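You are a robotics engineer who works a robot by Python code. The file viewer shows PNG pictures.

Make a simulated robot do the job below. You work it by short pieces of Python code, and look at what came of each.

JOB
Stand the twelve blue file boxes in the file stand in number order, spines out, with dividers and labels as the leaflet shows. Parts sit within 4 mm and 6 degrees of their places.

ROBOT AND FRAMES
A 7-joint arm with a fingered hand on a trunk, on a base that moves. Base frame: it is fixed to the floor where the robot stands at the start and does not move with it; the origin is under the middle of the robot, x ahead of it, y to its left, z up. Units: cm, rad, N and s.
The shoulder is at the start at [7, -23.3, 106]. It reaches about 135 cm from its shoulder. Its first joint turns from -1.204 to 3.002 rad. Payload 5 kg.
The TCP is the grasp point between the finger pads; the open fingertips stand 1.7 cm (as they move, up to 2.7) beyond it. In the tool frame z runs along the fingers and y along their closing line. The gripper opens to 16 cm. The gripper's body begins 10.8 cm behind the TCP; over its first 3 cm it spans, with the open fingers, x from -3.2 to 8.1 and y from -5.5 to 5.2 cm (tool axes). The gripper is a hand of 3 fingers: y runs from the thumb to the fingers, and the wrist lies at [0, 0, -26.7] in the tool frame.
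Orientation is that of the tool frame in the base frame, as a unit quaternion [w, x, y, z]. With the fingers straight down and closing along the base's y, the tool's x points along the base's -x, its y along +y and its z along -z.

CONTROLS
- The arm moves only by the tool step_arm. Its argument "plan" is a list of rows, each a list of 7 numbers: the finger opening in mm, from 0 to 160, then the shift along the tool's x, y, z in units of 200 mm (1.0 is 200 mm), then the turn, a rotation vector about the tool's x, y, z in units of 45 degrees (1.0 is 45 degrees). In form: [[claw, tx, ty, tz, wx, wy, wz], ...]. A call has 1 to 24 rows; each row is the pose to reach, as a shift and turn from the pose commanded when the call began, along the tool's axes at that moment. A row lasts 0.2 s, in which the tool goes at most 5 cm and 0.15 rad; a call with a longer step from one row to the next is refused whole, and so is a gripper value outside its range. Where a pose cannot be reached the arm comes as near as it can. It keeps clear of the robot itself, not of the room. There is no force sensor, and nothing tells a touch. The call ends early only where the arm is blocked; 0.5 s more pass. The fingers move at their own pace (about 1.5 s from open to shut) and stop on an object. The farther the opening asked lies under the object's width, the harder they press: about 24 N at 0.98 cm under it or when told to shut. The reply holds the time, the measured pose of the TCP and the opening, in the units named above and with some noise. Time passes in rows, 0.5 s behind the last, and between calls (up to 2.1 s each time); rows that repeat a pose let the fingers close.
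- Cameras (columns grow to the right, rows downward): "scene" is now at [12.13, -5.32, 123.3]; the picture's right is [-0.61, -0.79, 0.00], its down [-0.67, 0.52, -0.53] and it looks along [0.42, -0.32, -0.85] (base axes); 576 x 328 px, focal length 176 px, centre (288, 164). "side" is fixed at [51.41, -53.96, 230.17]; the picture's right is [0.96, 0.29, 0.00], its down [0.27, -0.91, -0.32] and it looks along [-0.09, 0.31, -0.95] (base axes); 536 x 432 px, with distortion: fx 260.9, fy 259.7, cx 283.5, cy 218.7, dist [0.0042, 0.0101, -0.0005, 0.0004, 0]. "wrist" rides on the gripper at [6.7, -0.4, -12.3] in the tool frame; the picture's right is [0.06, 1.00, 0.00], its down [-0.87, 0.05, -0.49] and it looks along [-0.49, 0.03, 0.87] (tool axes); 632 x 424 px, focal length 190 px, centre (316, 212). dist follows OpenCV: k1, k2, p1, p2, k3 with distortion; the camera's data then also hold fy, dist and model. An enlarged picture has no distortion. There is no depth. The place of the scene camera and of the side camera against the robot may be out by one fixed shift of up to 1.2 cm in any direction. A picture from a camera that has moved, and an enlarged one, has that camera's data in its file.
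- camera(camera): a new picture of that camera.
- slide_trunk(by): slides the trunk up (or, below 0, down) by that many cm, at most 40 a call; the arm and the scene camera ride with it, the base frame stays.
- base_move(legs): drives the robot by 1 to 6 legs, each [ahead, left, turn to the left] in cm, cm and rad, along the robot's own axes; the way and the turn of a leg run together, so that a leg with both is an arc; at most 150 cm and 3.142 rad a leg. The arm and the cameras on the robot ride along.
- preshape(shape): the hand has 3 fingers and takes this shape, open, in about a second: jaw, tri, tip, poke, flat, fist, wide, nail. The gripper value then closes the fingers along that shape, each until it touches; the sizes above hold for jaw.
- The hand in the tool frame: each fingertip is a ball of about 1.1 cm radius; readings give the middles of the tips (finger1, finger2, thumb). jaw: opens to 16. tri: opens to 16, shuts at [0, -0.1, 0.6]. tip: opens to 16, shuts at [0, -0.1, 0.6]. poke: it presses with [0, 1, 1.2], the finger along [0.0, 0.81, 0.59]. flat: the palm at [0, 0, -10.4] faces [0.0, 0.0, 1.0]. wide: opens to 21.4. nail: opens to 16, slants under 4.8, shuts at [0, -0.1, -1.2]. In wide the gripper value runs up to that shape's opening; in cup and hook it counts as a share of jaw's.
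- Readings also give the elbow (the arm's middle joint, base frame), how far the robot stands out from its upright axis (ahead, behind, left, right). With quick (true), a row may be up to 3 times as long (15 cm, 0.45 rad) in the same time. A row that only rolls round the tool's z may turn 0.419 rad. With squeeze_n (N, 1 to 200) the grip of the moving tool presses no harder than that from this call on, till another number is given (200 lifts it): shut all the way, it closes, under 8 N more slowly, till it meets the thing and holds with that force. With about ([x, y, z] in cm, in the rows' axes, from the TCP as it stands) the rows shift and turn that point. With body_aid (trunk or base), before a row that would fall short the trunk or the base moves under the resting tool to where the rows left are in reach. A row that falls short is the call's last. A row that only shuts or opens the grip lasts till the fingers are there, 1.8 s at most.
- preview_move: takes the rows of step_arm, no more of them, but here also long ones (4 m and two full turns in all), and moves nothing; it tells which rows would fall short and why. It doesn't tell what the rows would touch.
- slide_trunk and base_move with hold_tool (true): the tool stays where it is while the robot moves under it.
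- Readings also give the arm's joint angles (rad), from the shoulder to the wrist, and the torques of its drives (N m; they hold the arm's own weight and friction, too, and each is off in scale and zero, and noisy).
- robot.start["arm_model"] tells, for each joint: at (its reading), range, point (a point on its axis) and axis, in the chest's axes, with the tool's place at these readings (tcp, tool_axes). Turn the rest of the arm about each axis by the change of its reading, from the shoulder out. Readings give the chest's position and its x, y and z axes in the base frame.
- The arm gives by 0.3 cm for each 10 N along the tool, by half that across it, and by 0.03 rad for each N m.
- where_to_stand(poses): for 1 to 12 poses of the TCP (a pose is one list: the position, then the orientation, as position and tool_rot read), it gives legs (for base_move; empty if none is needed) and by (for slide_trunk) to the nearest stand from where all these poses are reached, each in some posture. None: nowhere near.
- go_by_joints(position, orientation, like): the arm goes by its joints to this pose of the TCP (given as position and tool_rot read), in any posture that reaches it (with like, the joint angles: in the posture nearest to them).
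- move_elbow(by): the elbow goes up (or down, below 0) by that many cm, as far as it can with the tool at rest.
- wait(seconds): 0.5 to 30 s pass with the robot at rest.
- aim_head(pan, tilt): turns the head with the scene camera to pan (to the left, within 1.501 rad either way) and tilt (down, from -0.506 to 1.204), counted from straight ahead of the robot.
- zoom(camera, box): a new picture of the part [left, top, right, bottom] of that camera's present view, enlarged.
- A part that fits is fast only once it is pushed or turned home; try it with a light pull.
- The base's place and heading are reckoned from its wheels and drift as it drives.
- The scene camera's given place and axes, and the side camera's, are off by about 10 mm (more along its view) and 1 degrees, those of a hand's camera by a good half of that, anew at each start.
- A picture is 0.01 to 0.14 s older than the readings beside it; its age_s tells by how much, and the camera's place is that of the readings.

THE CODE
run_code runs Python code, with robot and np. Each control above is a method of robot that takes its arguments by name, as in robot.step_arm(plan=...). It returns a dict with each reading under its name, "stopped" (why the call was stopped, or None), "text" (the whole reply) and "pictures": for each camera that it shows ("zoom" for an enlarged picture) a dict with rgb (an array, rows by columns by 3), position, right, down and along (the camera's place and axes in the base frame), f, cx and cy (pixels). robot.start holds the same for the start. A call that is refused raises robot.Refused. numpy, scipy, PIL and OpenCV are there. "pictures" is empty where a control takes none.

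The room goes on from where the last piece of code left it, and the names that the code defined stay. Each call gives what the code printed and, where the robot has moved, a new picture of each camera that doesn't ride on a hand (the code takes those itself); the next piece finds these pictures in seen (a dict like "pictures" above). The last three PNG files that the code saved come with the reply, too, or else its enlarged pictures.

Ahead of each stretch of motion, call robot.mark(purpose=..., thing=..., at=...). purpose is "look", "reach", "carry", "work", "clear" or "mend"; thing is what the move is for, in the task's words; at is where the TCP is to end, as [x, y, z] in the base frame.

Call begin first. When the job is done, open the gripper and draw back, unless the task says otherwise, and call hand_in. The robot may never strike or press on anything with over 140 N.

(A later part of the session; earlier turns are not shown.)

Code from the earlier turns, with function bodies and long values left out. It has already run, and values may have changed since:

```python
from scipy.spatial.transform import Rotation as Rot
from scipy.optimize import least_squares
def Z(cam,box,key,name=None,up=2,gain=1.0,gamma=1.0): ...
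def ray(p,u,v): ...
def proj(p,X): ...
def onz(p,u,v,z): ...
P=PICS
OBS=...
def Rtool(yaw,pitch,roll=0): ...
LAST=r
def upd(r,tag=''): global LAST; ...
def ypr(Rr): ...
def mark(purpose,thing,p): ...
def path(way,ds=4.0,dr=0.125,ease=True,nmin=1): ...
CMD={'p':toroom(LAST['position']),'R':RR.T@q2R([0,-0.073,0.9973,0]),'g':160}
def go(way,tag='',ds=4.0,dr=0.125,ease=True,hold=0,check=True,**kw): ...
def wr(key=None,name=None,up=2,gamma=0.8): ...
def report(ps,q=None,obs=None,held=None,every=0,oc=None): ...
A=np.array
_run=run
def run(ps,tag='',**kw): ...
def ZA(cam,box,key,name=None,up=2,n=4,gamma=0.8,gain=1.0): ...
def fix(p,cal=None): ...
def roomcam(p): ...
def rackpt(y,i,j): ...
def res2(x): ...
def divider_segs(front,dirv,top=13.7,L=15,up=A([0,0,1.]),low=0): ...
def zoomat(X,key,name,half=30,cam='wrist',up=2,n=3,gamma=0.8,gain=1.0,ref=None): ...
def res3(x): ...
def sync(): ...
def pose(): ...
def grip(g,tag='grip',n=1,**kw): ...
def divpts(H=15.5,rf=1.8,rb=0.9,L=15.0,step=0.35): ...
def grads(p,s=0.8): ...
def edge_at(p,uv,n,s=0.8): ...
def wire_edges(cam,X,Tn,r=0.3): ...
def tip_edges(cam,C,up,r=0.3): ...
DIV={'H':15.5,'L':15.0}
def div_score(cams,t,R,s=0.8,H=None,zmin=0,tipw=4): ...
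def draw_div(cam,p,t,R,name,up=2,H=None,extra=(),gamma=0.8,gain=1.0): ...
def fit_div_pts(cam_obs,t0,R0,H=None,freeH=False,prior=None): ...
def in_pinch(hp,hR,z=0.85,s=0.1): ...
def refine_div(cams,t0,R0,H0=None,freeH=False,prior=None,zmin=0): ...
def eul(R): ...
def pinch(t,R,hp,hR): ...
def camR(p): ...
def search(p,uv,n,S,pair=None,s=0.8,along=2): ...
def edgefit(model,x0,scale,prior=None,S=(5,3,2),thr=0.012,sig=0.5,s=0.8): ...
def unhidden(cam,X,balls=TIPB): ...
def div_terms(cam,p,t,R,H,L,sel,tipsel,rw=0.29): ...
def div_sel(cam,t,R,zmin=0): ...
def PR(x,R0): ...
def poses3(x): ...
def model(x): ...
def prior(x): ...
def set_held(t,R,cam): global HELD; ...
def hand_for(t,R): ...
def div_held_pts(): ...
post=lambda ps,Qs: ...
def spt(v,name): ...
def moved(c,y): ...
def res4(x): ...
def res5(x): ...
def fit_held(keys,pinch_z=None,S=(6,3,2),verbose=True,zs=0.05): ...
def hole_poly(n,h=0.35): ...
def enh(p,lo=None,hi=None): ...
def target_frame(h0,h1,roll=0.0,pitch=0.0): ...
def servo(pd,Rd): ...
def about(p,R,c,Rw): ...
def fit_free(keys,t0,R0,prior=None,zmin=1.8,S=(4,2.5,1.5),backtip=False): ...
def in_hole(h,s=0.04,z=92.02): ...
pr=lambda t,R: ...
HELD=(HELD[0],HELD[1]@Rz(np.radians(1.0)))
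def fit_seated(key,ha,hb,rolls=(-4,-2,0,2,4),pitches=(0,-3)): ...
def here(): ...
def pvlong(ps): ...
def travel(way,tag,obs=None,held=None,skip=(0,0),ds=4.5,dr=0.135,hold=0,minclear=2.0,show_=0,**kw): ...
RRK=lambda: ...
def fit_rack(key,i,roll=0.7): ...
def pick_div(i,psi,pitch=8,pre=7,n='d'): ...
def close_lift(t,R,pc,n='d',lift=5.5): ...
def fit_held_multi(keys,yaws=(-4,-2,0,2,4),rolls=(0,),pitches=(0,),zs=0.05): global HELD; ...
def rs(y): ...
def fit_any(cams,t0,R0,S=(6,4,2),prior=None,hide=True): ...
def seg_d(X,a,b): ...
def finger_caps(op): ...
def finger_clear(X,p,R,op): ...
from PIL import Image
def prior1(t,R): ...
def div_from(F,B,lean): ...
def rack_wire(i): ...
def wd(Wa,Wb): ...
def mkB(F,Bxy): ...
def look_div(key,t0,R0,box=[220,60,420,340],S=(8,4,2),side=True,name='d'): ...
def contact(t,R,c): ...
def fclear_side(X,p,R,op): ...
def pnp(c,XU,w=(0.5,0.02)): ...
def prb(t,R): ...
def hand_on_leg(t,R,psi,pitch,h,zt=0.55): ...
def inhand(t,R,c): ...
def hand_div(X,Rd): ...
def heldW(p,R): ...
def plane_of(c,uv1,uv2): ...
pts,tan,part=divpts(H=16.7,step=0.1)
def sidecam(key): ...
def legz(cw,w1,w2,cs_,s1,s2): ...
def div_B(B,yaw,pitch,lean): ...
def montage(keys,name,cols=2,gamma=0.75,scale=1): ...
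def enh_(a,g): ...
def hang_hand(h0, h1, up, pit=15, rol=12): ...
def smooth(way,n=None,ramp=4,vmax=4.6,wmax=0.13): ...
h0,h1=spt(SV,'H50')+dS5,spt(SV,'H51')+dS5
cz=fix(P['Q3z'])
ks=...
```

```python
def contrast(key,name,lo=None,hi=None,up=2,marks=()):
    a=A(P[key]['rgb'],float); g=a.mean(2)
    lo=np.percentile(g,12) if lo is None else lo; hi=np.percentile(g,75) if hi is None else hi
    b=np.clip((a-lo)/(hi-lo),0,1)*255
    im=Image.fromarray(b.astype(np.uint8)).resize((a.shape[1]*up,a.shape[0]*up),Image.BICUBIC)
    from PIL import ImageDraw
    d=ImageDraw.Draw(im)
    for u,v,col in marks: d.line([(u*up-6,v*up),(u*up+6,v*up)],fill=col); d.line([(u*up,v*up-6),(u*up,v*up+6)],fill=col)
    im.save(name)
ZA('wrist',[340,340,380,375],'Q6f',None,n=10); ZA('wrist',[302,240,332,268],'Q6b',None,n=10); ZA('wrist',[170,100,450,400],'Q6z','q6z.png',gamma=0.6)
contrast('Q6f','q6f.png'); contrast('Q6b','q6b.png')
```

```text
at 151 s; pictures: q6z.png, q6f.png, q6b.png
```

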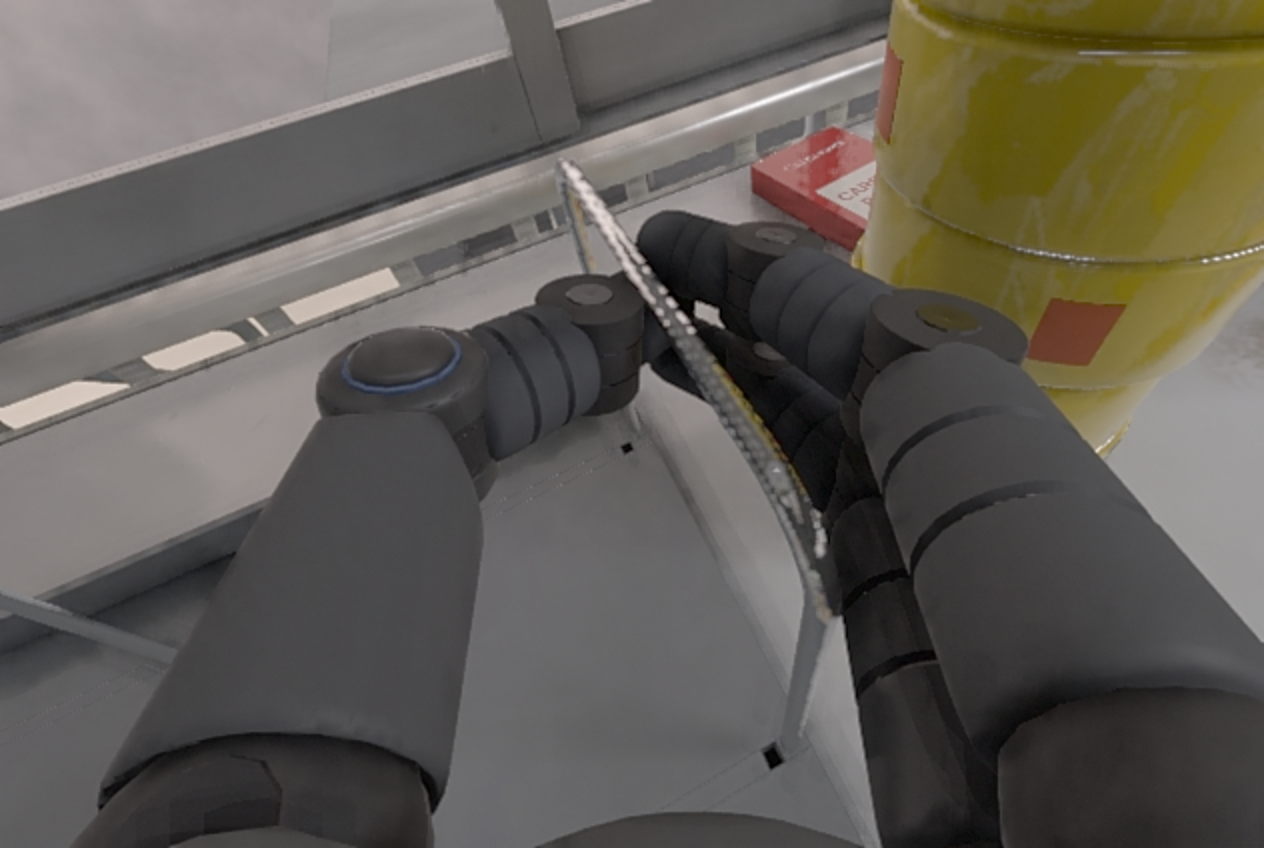

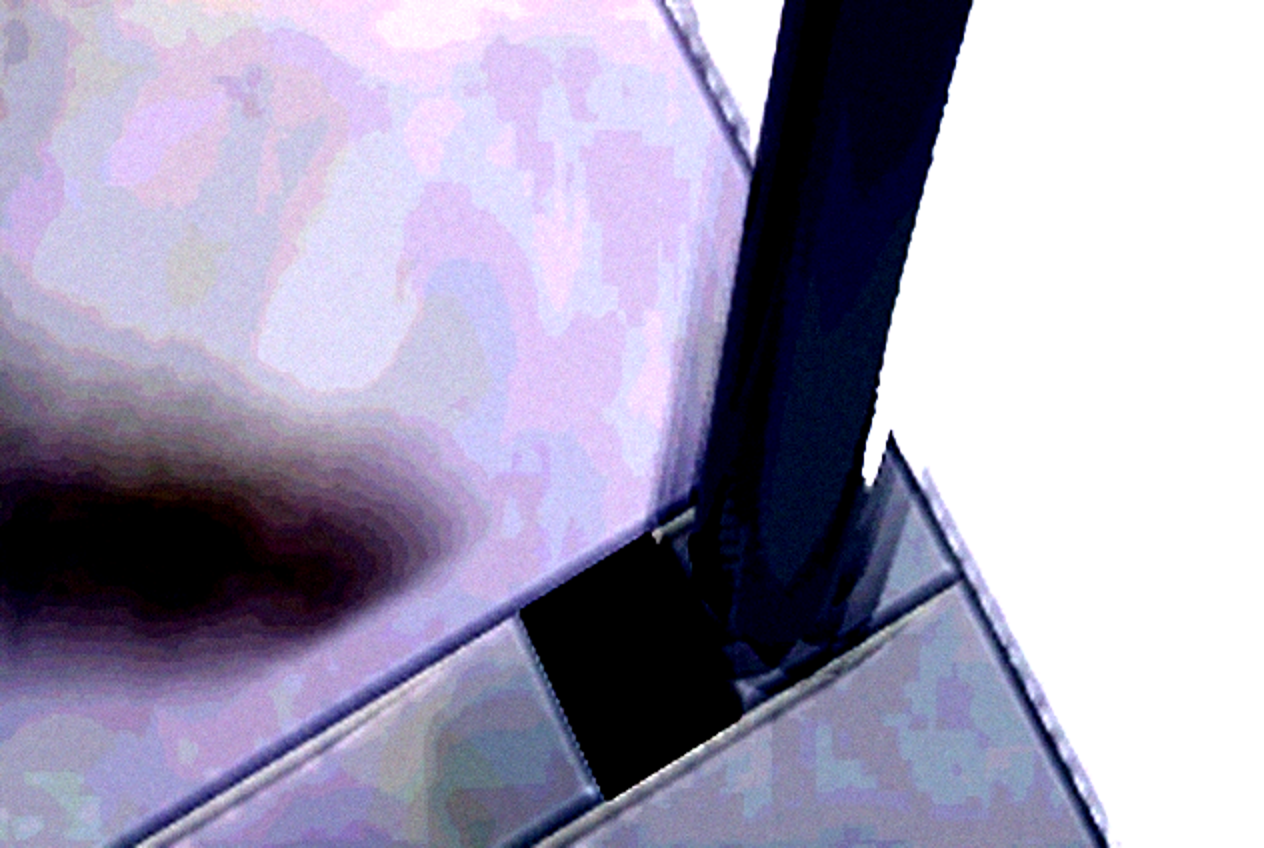

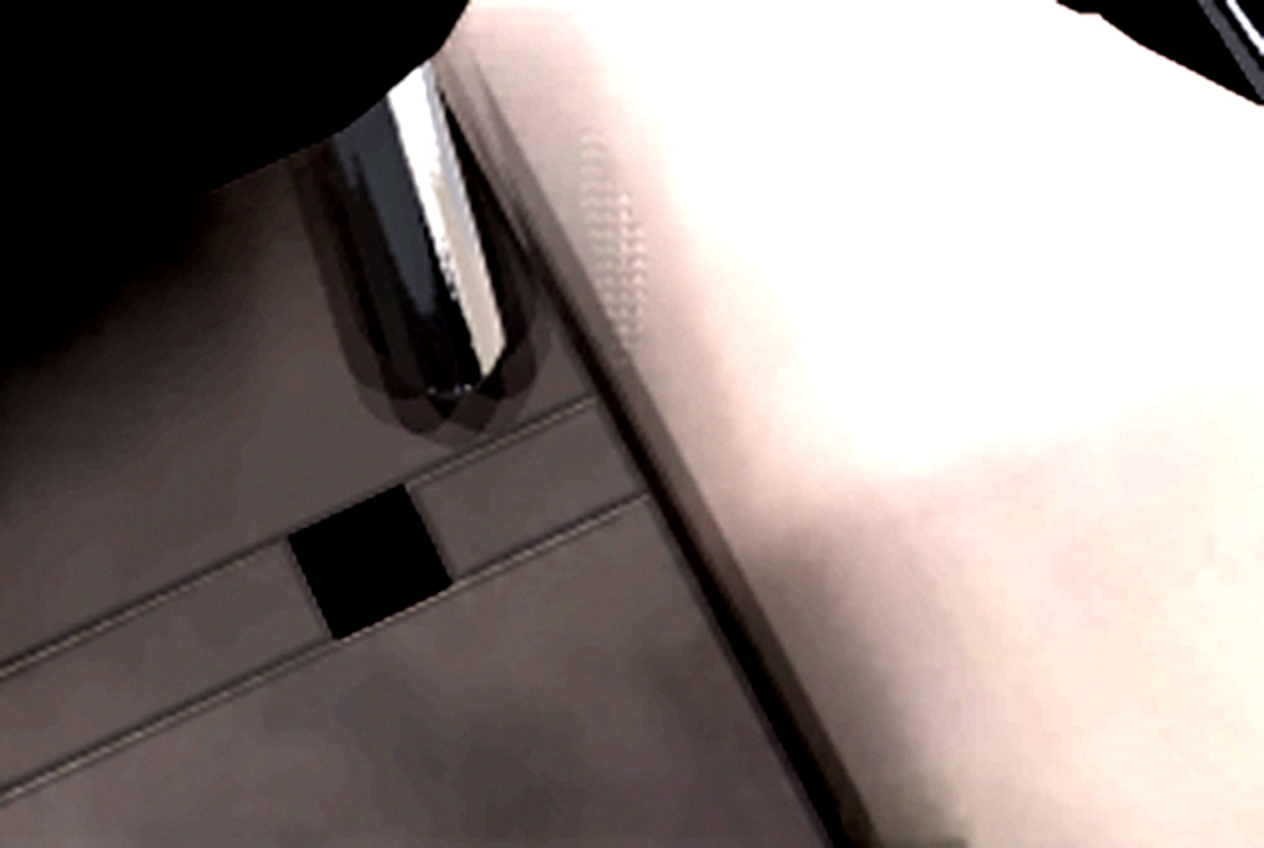

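```python
def fit_hang(obs,ends,t0,R0,plumb=1.0):
    # obs: (cam,kind,u,v) centre-line points (2x px); ends: (cam,'f'/'b',u,v) centres of the flat ends (2x px)
    H=DIV['H']; segs={0:((0,0,0),(0,0,H)),2:((0,0,H),(15,0,H)),3:((15,0,0),(15,0,H))}
    def mk(x): return t0+x[:3],Rot.from_rotvec(x[3:]).as_matrix()@R0
    def res(x):
        t,R=mk(x); out=[]
        for c,k,u,v in obs:
            o_=A(c['position']); d=ray(c,u/2,v/2); d=d[1] if isinstance(d,tuple) else d; d=d/np.linalg.norm(d)
            a,b=[t+R@A(q,float) for q in segs[k]]; n=np.cross(b-a,d); out.append((a-o_)@n/np.linalg.norm(n)/0.03)
        for c,k,u,v in ends:
            o_=A(c['position']); d=ray(c,u/2,v/2); d=d[1] if isinstance(d,tuple) else d; d=d/np.linalg.norm(d)
            X=t+R@A([0 if k=='f' else 15,0,-0.3]); out+=list(np.cross(X-o_,d)/0.025)
        out.append(eul(R)[2]/plumb if False else np.degrees(R[2,1])/plumb)
        return np.r_[out,x[:3]/2,x[3:]/0.2]
    o=least_squares(res,np.zeros(6)); return mk(o.x)+(o,)
cz=fix(P['Q6z']); cF=fix(P['Q6f']); cB=fix(P['Q6b'])
ob=[(cF,0,905,30),(cz,0,812,645),(cz,2,740,421),(cz,2,600,211),(cz,3,581,245),(cB,3,395,130)]
en=[(cF,'f',778,562),(cB,'b',445,350)]
t1,R1,o=fit_hang(ob,en,cz['hp']+cz['hR']@HELD[0],cz['hR']@HELD[1]); print(np.round(t1,2),eul(R1),np.round(t1+R1@A([15,0,0]),2),np.round(o.fun,1))
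def holec(c,uvs,z=92.02): 
    X=A([onz(c,u/2,v/2,z) for u,v in uvs]); return X.mean(0),np.round([np.linalg.norm(X[i]-X[(i+1)%4]) for i in range(4)],2)
hf,sf=holec(cF,[(519,610),(652,532),(743,718),(607,802)]); hb,sb=holec(cB,[(289,536),(405,484),(453,585),(335,640)])
print(hf,sf,hb,sb,np.linalg.norm(hb-hf))
print('front',np.round(t1+R1@A([0,0,-0.3])-hf,2),'back',np.round(t1+R1@A([15,0,-0.3])-hb,2)); print(cz['hp'],ypr(cz['hR']),here()[1])
```

```text
[91.19 26.85 93.73] [-0.14 -0.08  0.07] [106.19  26.82  93.75] [ 0.5 -0.6 -1.1  1.1  0.1  1.2 -0.5  0.1 -0.1  1.2 -0.1  0.8  0.1 -0.1 -0.3  0.1 -0.2  0.1 -0.1]
[91.28 27.48 92.02] [0.67 0.7  0.68 0.71] [106.17  27.56  92.02] [0.67 0.69 0.68 0.7 ] 14.889902183411685
front [-0.09 -0.62  1.41] back [ 0.02 -0.74  1.43]
[ 98.67  26.34 108.61] [-21.22  15.19  12.03] [ 98.6   26.25 108.82]
at 151 s; pictures: none, as the robot has not moved
```

```python
def nudge(d,yaw=0,n=6,tag='nudge',g=None,**kw):
    g0,p0,R0=here(); g0=g0 if g is None else g
    ps=[(g0,p0+A(d)*s,Rot.from_euler('z',yaw*s,degrees=True).as_matrix()@R0) for s in (np.arange(n)+1)/n]
    return run(ps,tag,**kw)
mark('carry','divider',here()[1]+A([0.11,0.67,-1.1]))
r=nudge([0.11,0.67,-1.1],0.4,6,'align')
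r=robot.wait(seconds=3)
ZA('wrist',[340,340,380,375],'Q7f','q7f.png',n=10,gamma=0.6,gain=1.3); ZA('wrist',[302,240,332,268],'Q7b','q7b.png',n=10,gamma=0.6,gain=1.3); ZA('wrist',[170,100,450,400],'Q7z',None)
```

```text
align t 152.5 stop None room [ 98.85  26.77 107.73] ypr [-20.85  15.3   11.96] open 0.0 q [ 1.32 -0.03  0.56  0.99  0.81 -0.41  0.89] el [29. 42. 95.] zc 105.81
   model [ 1.31 -0.03  0.56  0.99  0.8  -0.4   0.89]
at 155 s; pictures: scene, side, q7f.png, q7b.png
```

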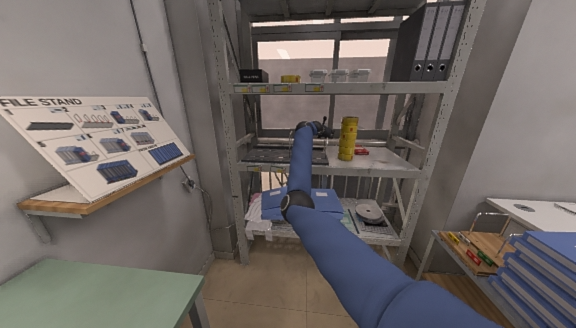

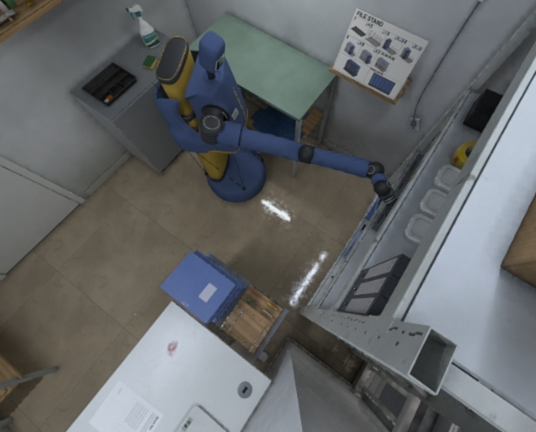

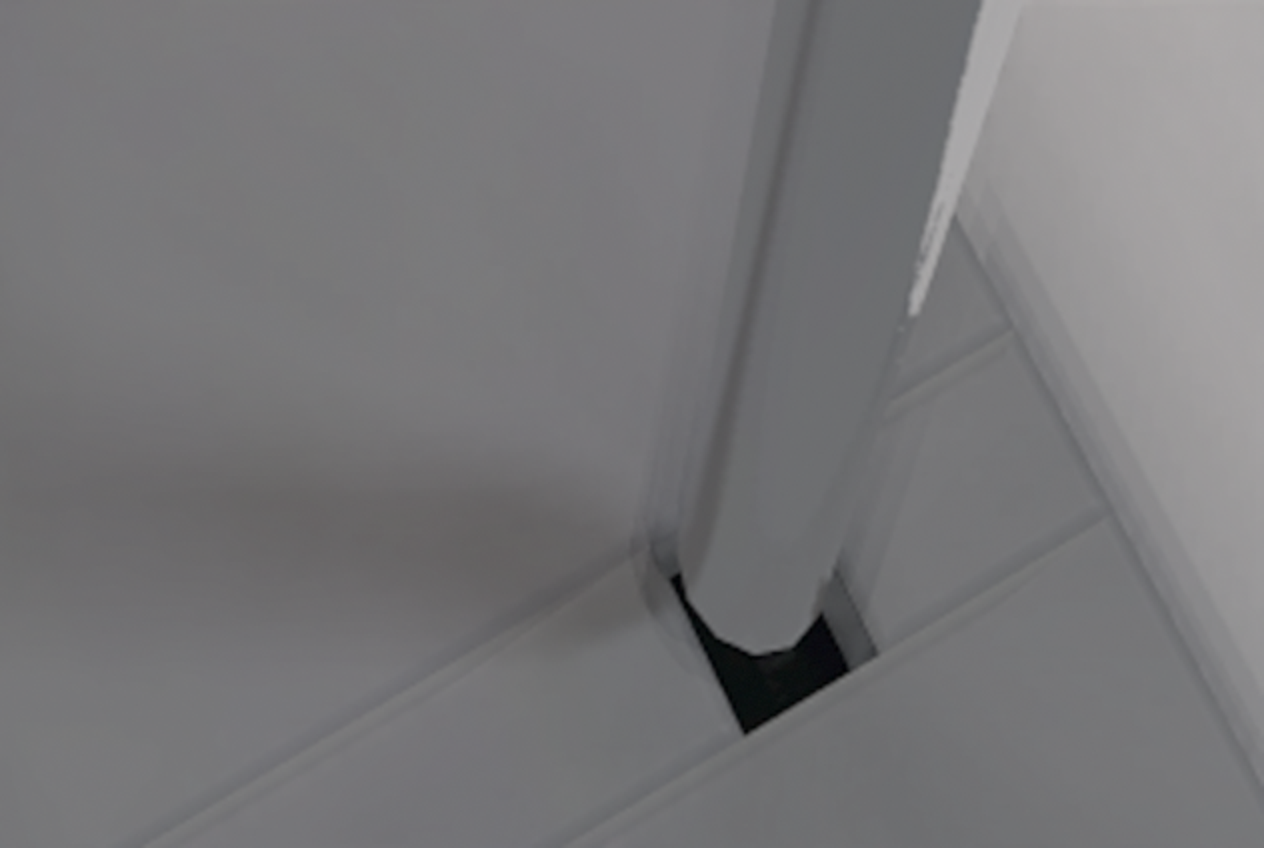

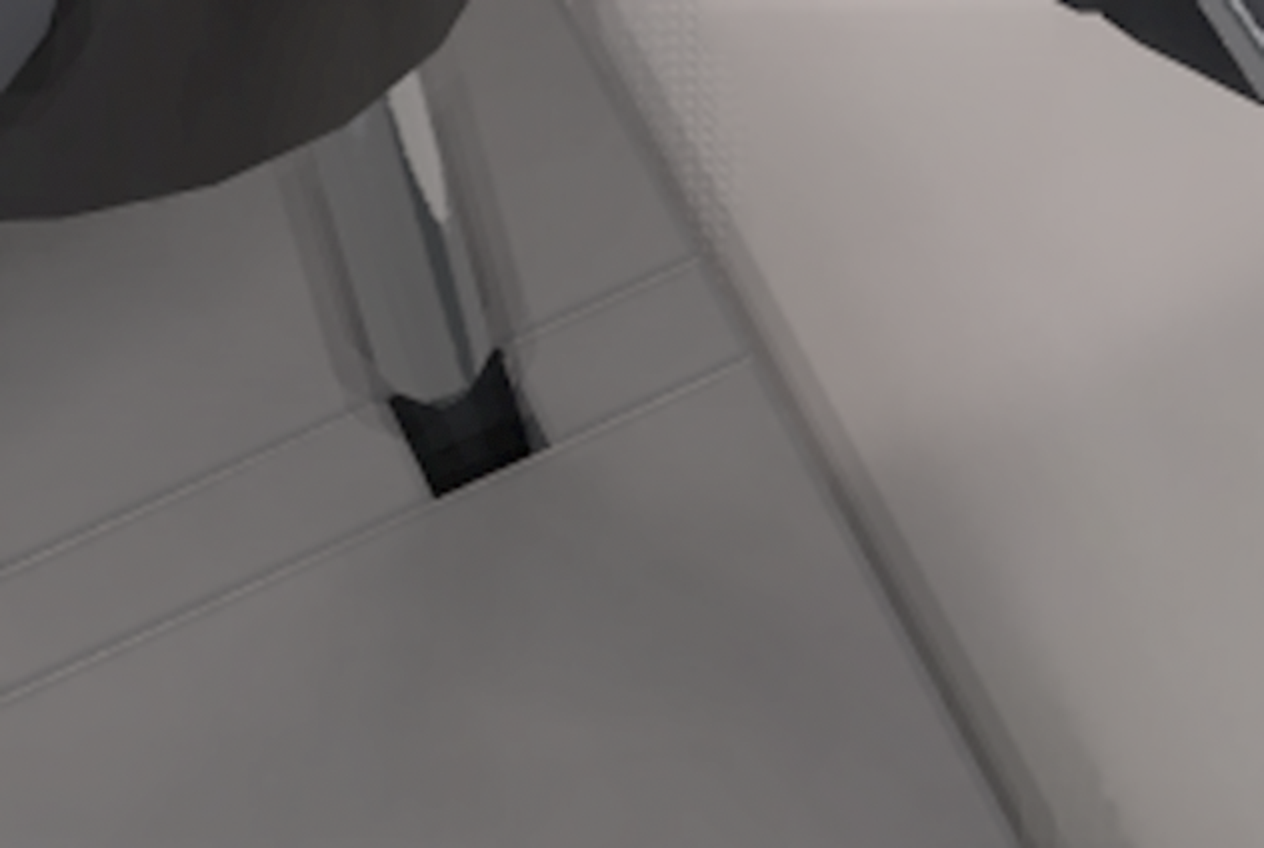

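```python
mark('carry','divider',here()[1]+A([0,0,-2.2]))
r=nudge([0,0,-2.2],0,8,'insert')
ZA('wrist',[330,325,390,380],'Q8f','q8f.png',n=6,gamma=0.6,gain=1.3); ZA('wrist',[295,232,345,275],'Q8b','q8b.png',n=6,gamma=0.6,gain=1.3); ZA('wrist',[170,100,450,400],'Q8z','q8z.png',gamma=0.6)
```

```text
insert t 157.4 stop None room [ 98.74  26.75 105.65] ypr [-20.82  15.21  11.99] open 0.0 q [ 1.29 -0.04  0.57  1.01  0.79 -0.4   0.9 ] el [29. 42. 94.] zc 105.82
   model [ 1.29 -0.03  0.57  1.    0.78 -0.39  0.91]
at 159 s; pictures: scene, side, q8f.png, q8b.png, q8z.png
```

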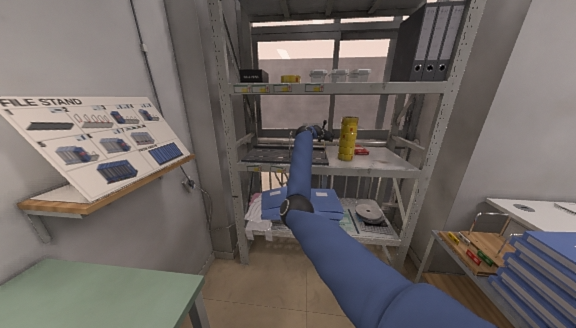

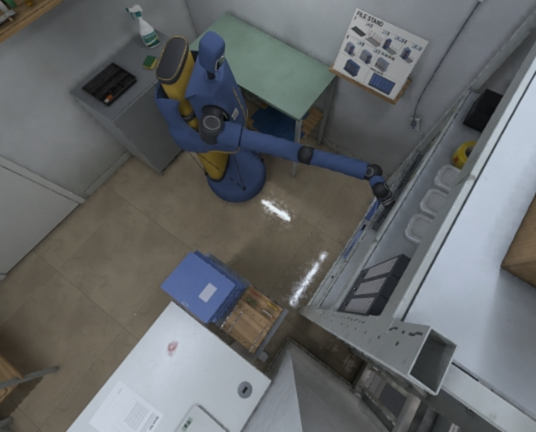

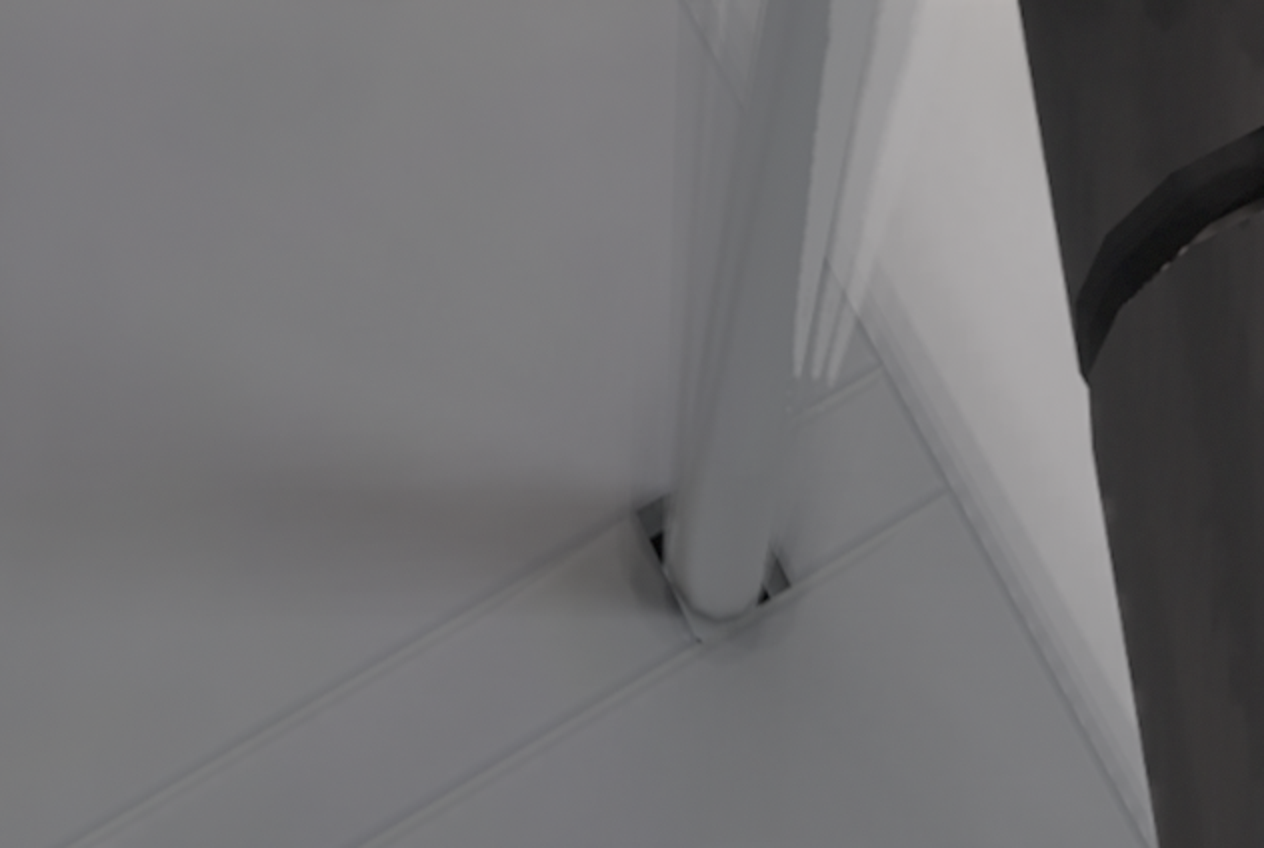

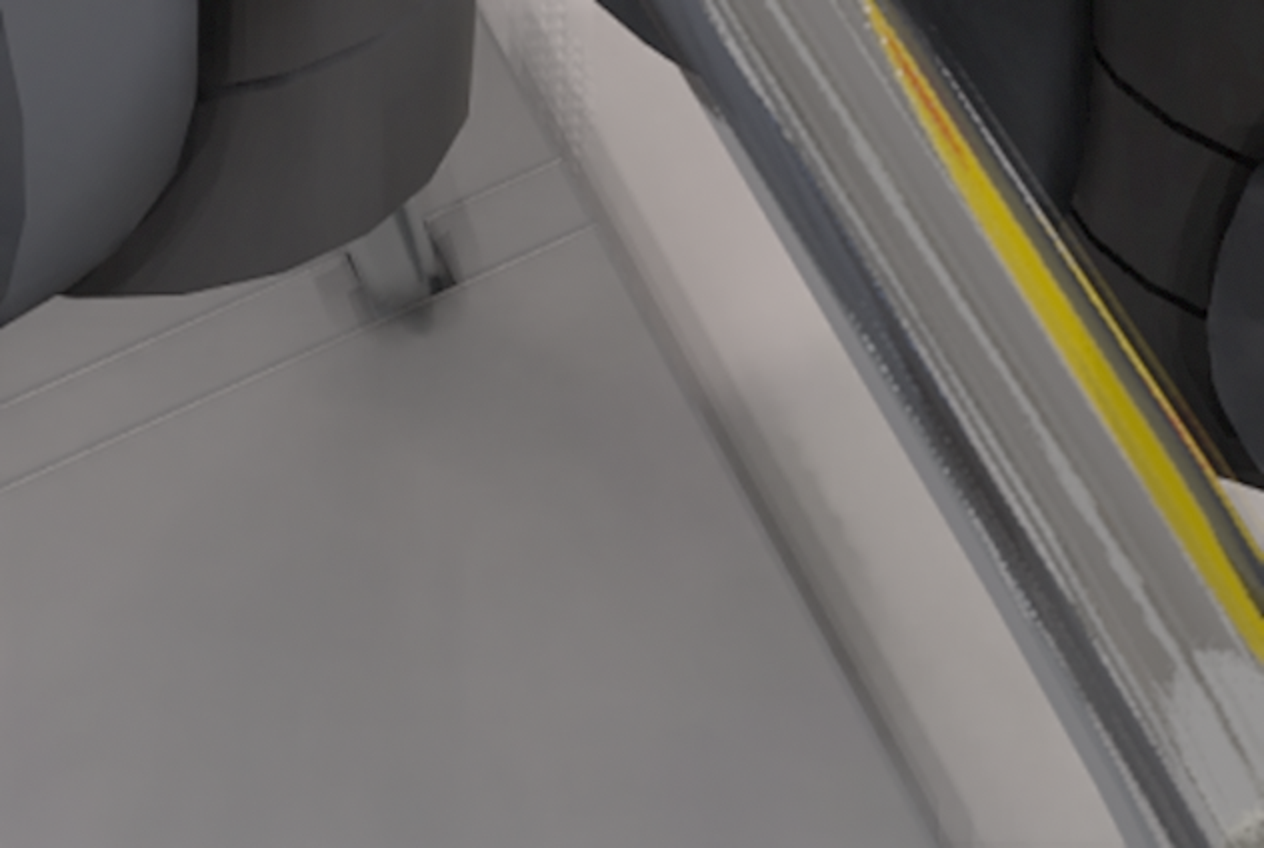

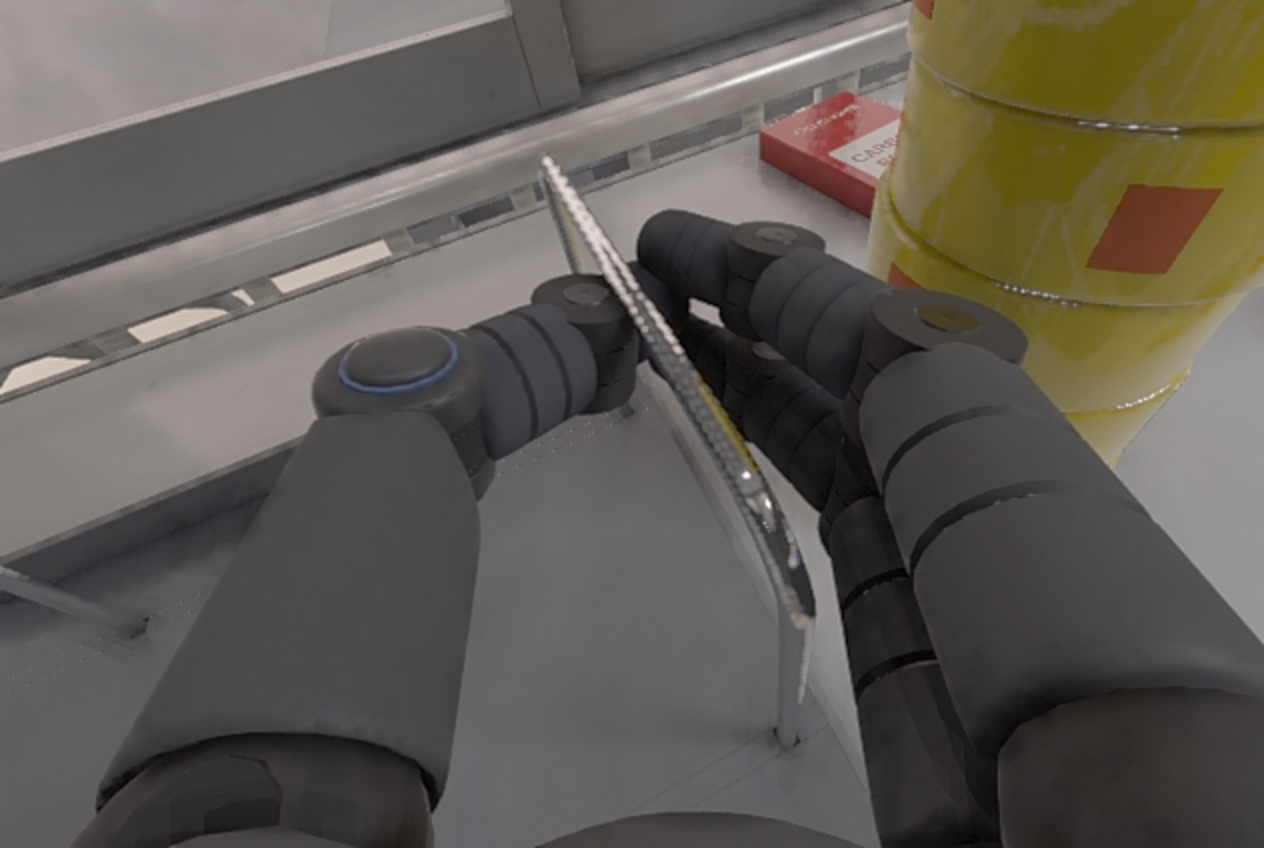

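```python
import inspect
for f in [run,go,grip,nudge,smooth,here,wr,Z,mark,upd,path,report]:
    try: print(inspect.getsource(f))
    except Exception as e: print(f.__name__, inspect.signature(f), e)
print(CMD)
print(LAST.keys() if isinstance(LAST,dict) else LAST)
```

```text
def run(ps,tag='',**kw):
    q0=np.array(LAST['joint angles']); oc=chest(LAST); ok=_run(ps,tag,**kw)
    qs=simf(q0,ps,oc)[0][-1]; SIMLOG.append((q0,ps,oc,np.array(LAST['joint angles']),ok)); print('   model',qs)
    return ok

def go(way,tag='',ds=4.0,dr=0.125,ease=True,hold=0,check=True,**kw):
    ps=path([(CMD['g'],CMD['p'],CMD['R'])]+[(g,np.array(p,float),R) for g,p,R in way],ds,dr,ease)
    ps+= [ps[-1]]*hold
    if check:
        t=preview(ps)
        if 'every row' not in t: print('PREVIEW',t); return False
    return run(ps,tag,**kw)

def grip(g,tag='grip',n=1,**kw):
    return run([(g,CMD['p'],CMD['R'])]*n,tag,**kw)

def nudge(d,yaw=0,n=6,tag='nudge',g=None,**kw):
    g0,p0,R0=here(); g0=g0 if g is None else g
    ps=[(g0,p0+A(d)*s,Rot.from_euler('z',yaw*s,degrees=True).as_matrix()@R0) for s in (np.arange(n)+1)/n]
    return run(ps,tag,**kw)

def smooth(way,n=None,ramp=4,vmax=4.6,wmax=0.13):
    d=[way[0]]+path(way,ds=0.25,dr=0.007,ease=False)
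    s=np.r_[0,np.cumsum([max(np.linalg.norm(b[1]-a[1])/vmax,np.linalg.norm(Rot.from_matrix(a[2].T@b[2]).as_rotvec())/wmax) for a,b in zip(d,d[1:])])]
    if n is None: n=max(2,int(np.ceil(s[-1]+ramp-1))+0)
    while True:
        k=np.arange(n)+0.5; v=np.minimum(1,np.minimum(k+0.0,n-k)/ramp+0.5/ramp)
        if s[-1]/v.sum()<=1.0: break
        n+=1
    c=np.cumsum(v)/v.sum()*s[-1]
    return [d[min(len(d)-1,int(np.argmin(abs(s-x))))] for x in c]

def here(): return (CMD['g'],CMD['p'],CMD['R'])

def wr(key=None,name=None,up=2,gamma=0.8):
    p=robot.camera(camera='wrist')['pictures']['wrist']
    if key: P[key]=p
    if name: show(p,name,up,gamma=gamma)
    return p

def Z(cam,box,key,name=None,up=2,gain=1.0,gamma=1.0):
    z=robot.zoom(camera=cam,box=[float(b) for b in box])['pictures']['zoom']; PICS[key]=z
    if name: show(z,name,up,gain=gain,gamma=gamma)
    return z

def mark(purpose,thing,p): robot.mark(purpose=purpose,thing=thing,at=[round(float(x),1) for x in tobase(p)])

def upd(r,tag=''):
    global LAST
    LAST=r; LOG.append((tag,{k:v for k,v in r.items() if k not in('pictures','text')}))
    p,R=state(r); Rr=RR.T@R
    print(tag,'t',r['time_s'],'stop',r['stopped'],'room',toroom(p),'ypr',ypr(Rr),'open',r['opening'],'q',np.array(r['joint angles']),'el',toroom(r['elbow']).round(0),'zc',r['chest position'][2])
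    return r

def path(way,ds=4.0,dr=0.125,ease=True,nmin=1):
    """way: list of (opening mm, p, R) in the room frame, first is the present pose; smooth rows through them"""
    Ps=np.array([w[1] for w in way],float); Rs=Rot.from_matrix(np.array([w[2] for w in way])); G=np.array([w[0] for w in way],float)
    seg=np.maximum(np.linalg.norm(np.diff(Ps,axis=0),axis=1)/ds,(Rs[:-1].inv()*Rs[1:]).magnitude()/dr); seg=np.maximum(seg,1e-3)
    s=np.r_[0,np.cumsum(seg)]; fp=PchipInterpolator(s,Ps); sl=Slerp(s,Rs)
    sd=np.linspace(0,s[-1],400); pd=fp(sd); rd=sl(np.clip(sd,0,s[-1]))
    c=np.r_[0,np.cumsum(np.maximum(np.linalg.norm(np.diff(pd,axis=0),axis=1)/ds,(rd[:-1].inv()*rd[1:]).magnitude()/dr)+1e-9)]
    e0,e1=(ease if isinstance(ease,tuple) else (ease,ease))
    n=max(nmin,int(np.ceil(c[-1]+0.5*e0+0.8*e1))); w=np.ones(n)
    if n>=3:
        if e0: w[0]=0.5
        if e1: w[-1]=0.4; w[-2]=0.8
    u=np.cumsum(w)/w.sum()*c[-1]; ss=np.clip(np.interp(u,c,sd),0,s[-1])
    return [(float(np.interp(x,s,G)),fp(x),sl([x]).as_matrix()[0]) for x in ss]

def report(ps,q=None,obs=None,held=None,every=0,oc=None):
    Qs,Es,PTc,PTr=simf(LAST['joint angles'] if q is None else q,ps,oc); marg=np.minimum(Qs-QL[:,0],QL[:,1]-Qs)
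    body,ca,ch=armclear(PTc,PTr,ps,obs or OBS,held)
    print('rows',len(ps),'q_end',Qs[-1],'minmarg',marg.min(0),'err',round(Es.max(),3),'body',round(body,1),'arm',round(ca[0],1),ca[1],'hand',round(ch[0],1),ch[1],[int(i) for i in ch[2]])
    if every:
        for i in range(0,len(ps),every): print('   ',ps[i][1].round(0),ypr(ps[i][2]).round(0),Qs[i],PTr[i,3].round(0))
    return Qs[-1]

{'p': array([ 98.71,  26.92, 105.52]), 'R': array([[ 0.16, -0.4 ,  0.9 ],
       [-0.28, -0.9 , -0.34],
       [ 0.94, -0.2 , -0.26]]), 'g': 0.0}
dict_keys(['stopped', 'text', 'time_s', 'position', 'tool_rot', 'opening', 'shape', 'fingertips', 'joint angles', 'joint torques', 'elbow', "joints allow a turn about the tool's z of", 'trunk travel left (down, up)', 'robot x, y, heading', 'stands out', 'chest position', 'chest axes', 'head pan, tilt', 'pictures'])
at 159 s; pictures: none, as the robot has not moved
```

```python
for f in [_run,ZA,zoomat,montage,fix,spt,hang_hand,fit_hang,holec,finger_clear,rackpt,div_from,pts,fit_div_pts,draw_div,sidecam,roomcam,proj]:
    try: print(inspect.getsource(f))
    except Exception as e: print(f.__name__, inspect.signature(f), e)
wr('a0','a0.png',up=2)
Z('scene',[230,100,400,200],'a0s','a0s.png',up=2)
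```

```text
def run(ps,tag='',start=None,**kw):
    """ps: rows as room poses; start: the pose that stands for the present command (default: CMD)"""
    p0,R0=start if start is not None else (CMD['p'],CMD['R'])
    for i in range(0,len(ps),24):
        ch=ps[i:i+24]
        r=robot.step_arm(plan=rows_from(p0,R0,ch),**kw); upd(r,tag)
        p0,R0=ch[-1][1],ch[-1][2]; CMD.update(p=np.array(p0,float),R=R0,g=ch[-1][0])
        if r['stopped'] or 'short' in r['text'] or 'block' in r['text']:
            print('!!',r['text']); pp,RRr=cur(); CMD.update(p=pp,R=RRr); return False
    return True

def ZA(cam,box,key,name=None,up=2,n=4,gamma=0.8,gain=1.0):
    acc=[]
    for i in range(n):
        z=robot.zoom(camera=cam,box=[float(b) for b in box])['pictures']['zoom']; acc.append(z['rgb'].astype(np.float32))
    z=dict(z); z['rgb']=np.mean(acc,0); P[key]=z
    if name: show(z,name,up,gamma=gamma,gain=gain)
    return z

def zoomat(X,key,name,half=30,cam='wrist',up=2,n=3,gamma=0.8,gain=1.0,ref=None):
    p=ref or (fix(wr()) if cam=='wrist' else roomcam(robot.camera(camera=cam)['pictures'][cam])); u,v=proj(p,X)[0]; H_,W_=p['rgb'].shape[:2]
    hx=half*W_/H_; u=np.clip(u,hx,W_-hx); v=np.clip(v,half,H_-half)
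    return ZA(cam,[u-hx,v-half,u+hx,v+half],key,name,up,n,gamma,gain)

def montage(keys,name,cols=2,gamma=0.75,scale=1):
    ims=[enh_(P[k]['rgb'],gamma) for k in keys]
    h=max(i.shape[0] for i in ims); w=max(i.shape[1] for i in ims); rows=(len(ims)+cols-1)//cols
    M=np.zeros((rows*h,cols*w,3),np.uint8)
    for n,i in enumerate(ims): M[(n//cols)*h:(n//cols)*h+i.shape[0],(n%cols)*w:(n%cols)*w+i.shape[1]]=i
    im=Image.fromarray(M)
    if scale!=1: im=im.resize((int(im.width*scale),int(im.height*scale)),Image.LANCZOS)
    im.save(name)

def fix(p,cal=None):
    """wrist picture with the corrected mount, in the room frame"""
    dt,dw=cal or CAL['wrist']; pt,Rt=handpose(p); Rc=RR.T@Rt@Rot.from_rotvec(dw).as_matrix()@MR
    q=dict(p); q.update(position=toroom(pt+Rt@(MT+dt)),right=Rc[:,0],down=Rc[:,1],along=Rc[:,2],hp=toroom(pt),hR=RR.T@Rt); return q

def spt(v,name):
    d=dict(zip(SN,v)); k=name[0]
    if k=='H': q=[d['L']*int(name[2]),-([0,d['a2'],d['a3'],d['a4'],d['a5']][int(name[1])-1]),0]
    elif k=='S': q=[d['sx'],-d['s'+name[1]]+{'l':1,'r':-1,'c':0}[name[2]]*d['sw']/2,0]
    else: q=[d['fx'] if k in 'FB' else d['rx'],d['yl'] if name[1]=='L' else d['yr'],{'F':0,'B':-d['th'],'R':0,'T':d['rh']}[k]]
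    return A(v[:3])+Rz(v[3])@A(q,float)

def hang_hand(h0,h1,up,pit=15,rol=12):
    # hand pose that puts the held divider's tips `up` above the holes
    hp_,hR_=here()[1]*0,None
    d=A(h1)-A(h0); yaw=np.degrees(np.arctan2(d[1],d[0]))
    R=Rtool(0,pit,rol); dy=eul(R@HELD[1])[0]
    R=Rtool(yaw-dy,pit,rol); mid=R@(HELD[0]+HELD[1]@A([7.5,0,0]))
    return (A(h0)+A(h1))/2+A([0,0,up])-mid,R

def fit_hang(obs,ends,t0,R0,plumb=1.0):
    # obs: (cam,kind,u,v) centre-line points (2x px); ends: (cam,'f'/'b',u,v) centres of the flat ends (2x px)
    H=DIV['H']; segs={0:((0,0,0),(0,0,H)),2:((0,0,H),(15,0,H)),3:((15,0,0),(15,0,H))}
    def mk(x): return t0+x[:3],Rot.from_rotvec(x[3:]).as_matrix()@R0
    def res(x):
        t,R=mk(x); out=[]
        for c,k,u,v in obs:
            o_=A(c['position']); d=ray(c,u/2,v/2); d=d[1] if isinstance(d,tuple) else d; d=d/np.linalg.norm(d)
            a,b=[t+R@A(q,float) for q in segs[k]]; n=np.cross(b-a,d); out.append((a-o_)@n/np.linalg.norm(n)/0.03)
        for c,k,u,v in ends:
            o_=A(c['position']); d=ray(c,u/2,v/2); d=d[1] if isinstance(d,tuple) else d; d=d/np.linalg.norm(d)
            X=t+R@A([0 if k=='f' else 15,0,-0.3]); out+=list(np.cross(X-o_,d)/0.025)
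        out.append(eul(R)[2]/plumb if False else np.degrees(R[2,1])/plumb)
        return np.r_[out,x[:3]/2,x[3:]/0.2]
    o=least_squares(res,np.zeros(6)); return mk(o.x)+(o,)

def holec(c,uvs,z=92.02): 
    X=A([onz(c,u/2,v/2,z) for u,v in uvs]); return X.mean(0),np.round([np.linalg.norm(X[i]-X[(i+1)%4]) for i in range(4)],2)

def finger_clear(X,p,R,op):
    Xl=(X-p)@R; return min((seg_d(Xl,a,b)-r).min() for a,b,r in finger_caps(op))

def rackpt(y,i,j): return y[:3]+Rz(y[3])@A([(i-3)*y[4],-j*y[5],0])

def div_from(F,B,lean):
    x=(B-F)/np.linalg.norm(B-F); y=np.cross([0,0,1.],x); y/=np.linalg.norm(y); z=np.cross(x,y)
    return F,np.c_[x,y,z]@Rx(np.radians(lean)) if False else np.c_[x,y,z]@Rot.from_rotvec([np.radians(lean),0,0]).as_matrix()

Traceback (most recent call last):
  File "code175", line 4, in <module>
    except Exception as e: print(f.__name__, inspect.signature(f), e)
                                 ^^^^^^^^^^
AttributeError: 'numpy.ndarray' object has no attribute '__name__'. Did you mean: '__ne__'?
at 159 s; pictures: none, as the robot has not moved
```

```python
print(OBS)
wr('a0','a0.png',up=2)
Z('scene',[230,100,400,200],'a0s','a0s.png',up=2)
```

```text
{'cart': ([5, -67, 0], [72, -35, 57.5]), 'stack': ([8, -64, 57], [43, -37, 86]), 'rack': ([44, -66, 57], [68, -49, 75]), 'desk': ([-70, -160, 0], [82, -68, 79]), 'pillar': ([83, -120, 0], [150, -52, 300]), 'postR': ([79, -39, 0], [86, -30, 220]), 'postL': ([79, 83, 0], [86, 92, 220]), 'mid': ([79.5, -35, 83], [125, 88, 91.6]), 'up': ([80, -35, 133], [125, 88, 140]), 'low': ([80, -35, 37], [125, 88, 45]), 'tape': ([92, 6, 91], [104, 18, 120]), 'green': ([-112, 73, 0], [4, 126, 79]), 'wallL': ([-200, 116, 0], [200, 150, 300]), 'ledge': ([5, 95, 98], [58, 125, 108]), 'leaf1': ([8, 99, 105], [56, 125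, 120]), 'leaf2': ([8, 104, 118], [56, 125, 150])}
at 162 s; pictures: a0.png, a0s.png
```

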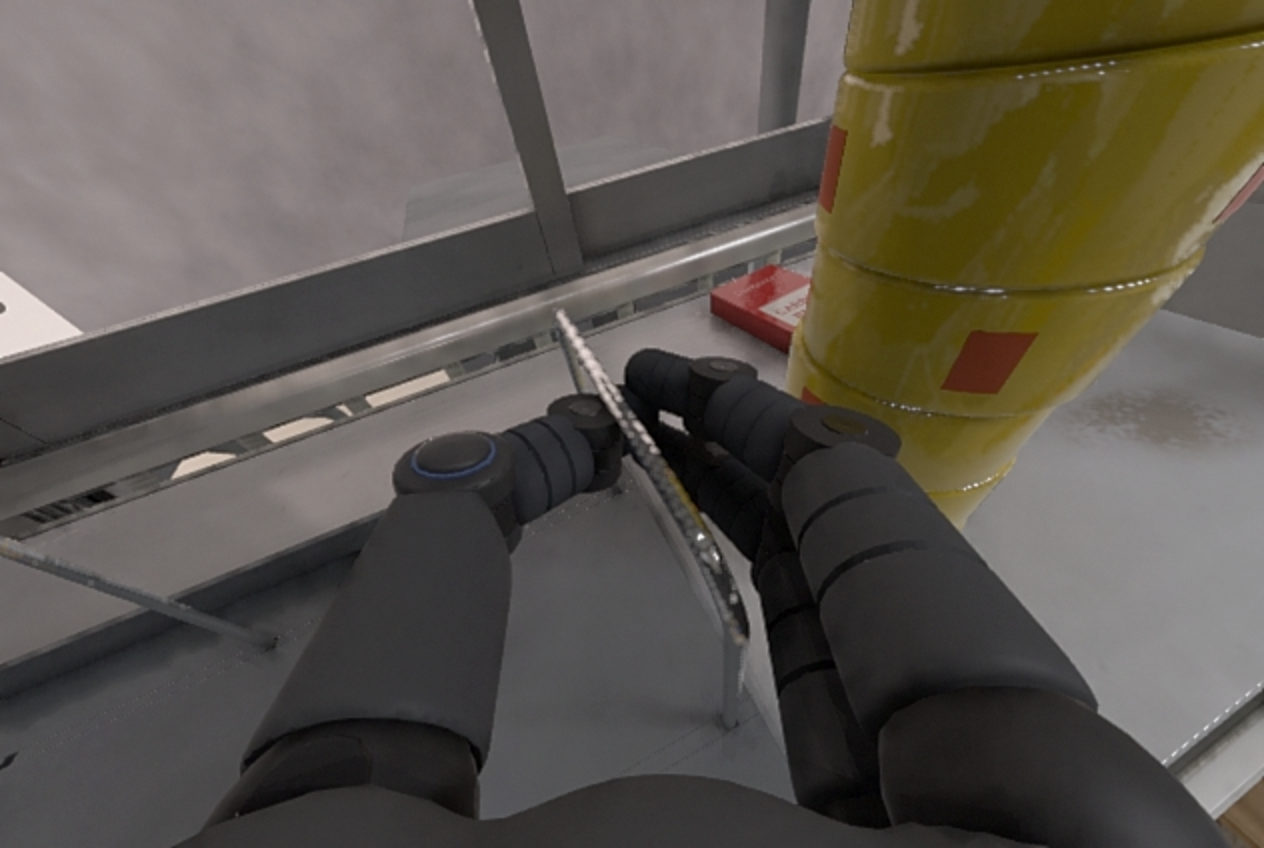

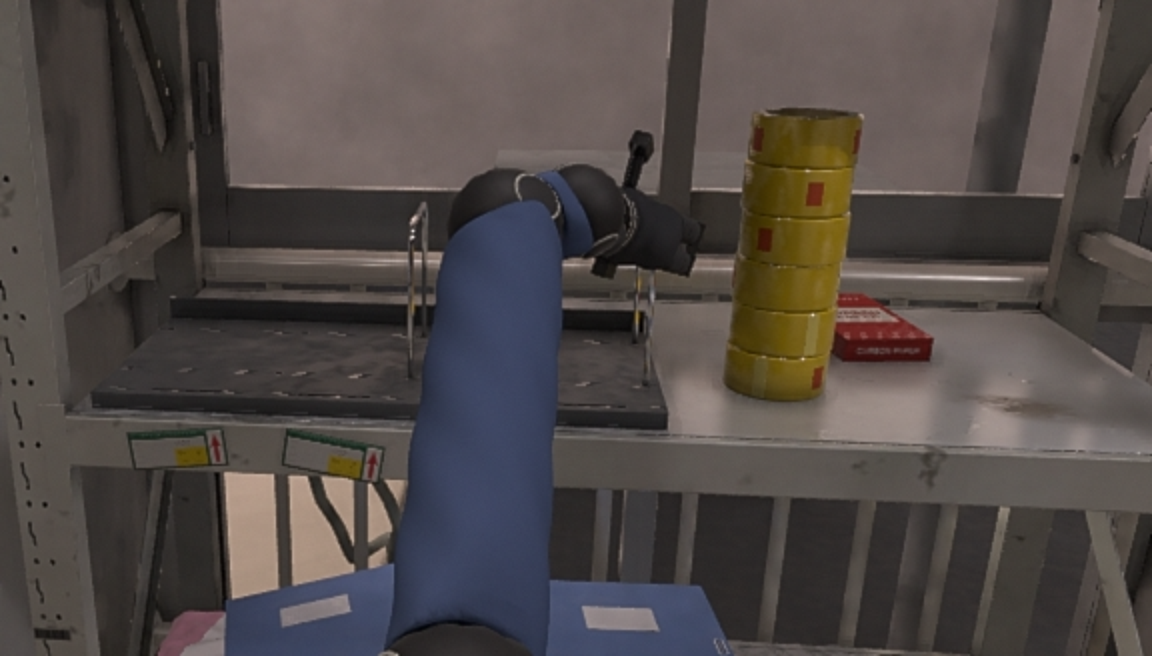

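```python
F5=A([91.30,27.47,91.0]); B5=A([106.30,27.55,91.0])
t5,R5=div_from(F5,B5,0)
dp,_,_=divpts(DIV['H'],L=15)
W5=t5+dp@R5.T
g0,p0,R0=here()
for d,op,yaw,rol in [([0,0,0],0,-20.8,12),([0,0,-1,],0,-20.8,12),([0,0,-2],0,-20.8,12),([0,-0.5,-2],1.5,-20.8,12),([-2,-0.3,-2],2.5,-20.8,10),([-4,0,-2],3.5,-20.8,8),([-6,0.2,-2],3.5,-20.8,6),([-8,0.3,-2],3.5,-20.8,6),([-10,0.5,-2],3.5,-20.8,6)]:
    print(d,op,round(finger_clear(W5,p0+A(d),Rtool(yaw,15.2,rol),op)-0.3,2))
print(LAST['fingertips'],LAST['opening'])
```

```text
[0, 0, 0] 0 0.27
[0, 0, -1] 0 0.27
[0, 0, -2] 0 0.27
[0, -0.5, -2] 1.5 0.92
[-2, -0.3, -2] 2.5 1.86
[-4, 0, -2] 3.5 2.1
[-6, 0.2, -2] 3.5 1.5
[-8, 0.3, -2] 3.5 0.99
[-10, 0.5, -2] 3.5 1.18
[[1.55, 0.14, 0.41], [-1.49, 0.59, 0.46], [-0.04, -0.26, 0.29]] 0.0
at 162 s; pictures: none, as the robot has not moved
```

```python
g0,p0,R0=here()
mark('clear','divider',p0+A([0,-0.3,-2]))
nudge([0,-0.3,-2.0],0,4,'lower')
wr('a1','a1.png',up=2)
ZA('wrist',[340,340,380,375],'a1f',None); ZA('wrist',[290,225,330,260],'a1b',None)
Z('scene',[310,112,340,162],'a1s',None)
montage(['a1f','a1b'],'a1m.png',2)
print(LAST['fingertips'])
```

```text
lower t 163.6 stop None room [ 98.93  26.5  103.53] ypr [-20.82  15.21  11.99] open 0.0 q [ 1.26 -0.04  0.58  1.02  0.77 -0.39  0.91] el [28. 42. 92.] zc 105.82
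   model [ 1.26 -0.04  0.58  1.01  0.76 -0.39  0.92]
[[1.46, 0.41, 0.43], [-1.46, 0.63, 0.57], [-0.05, -0.48, 0.45]]
at 165 s; pictures: scene, side, a1.png, a1m.png
```

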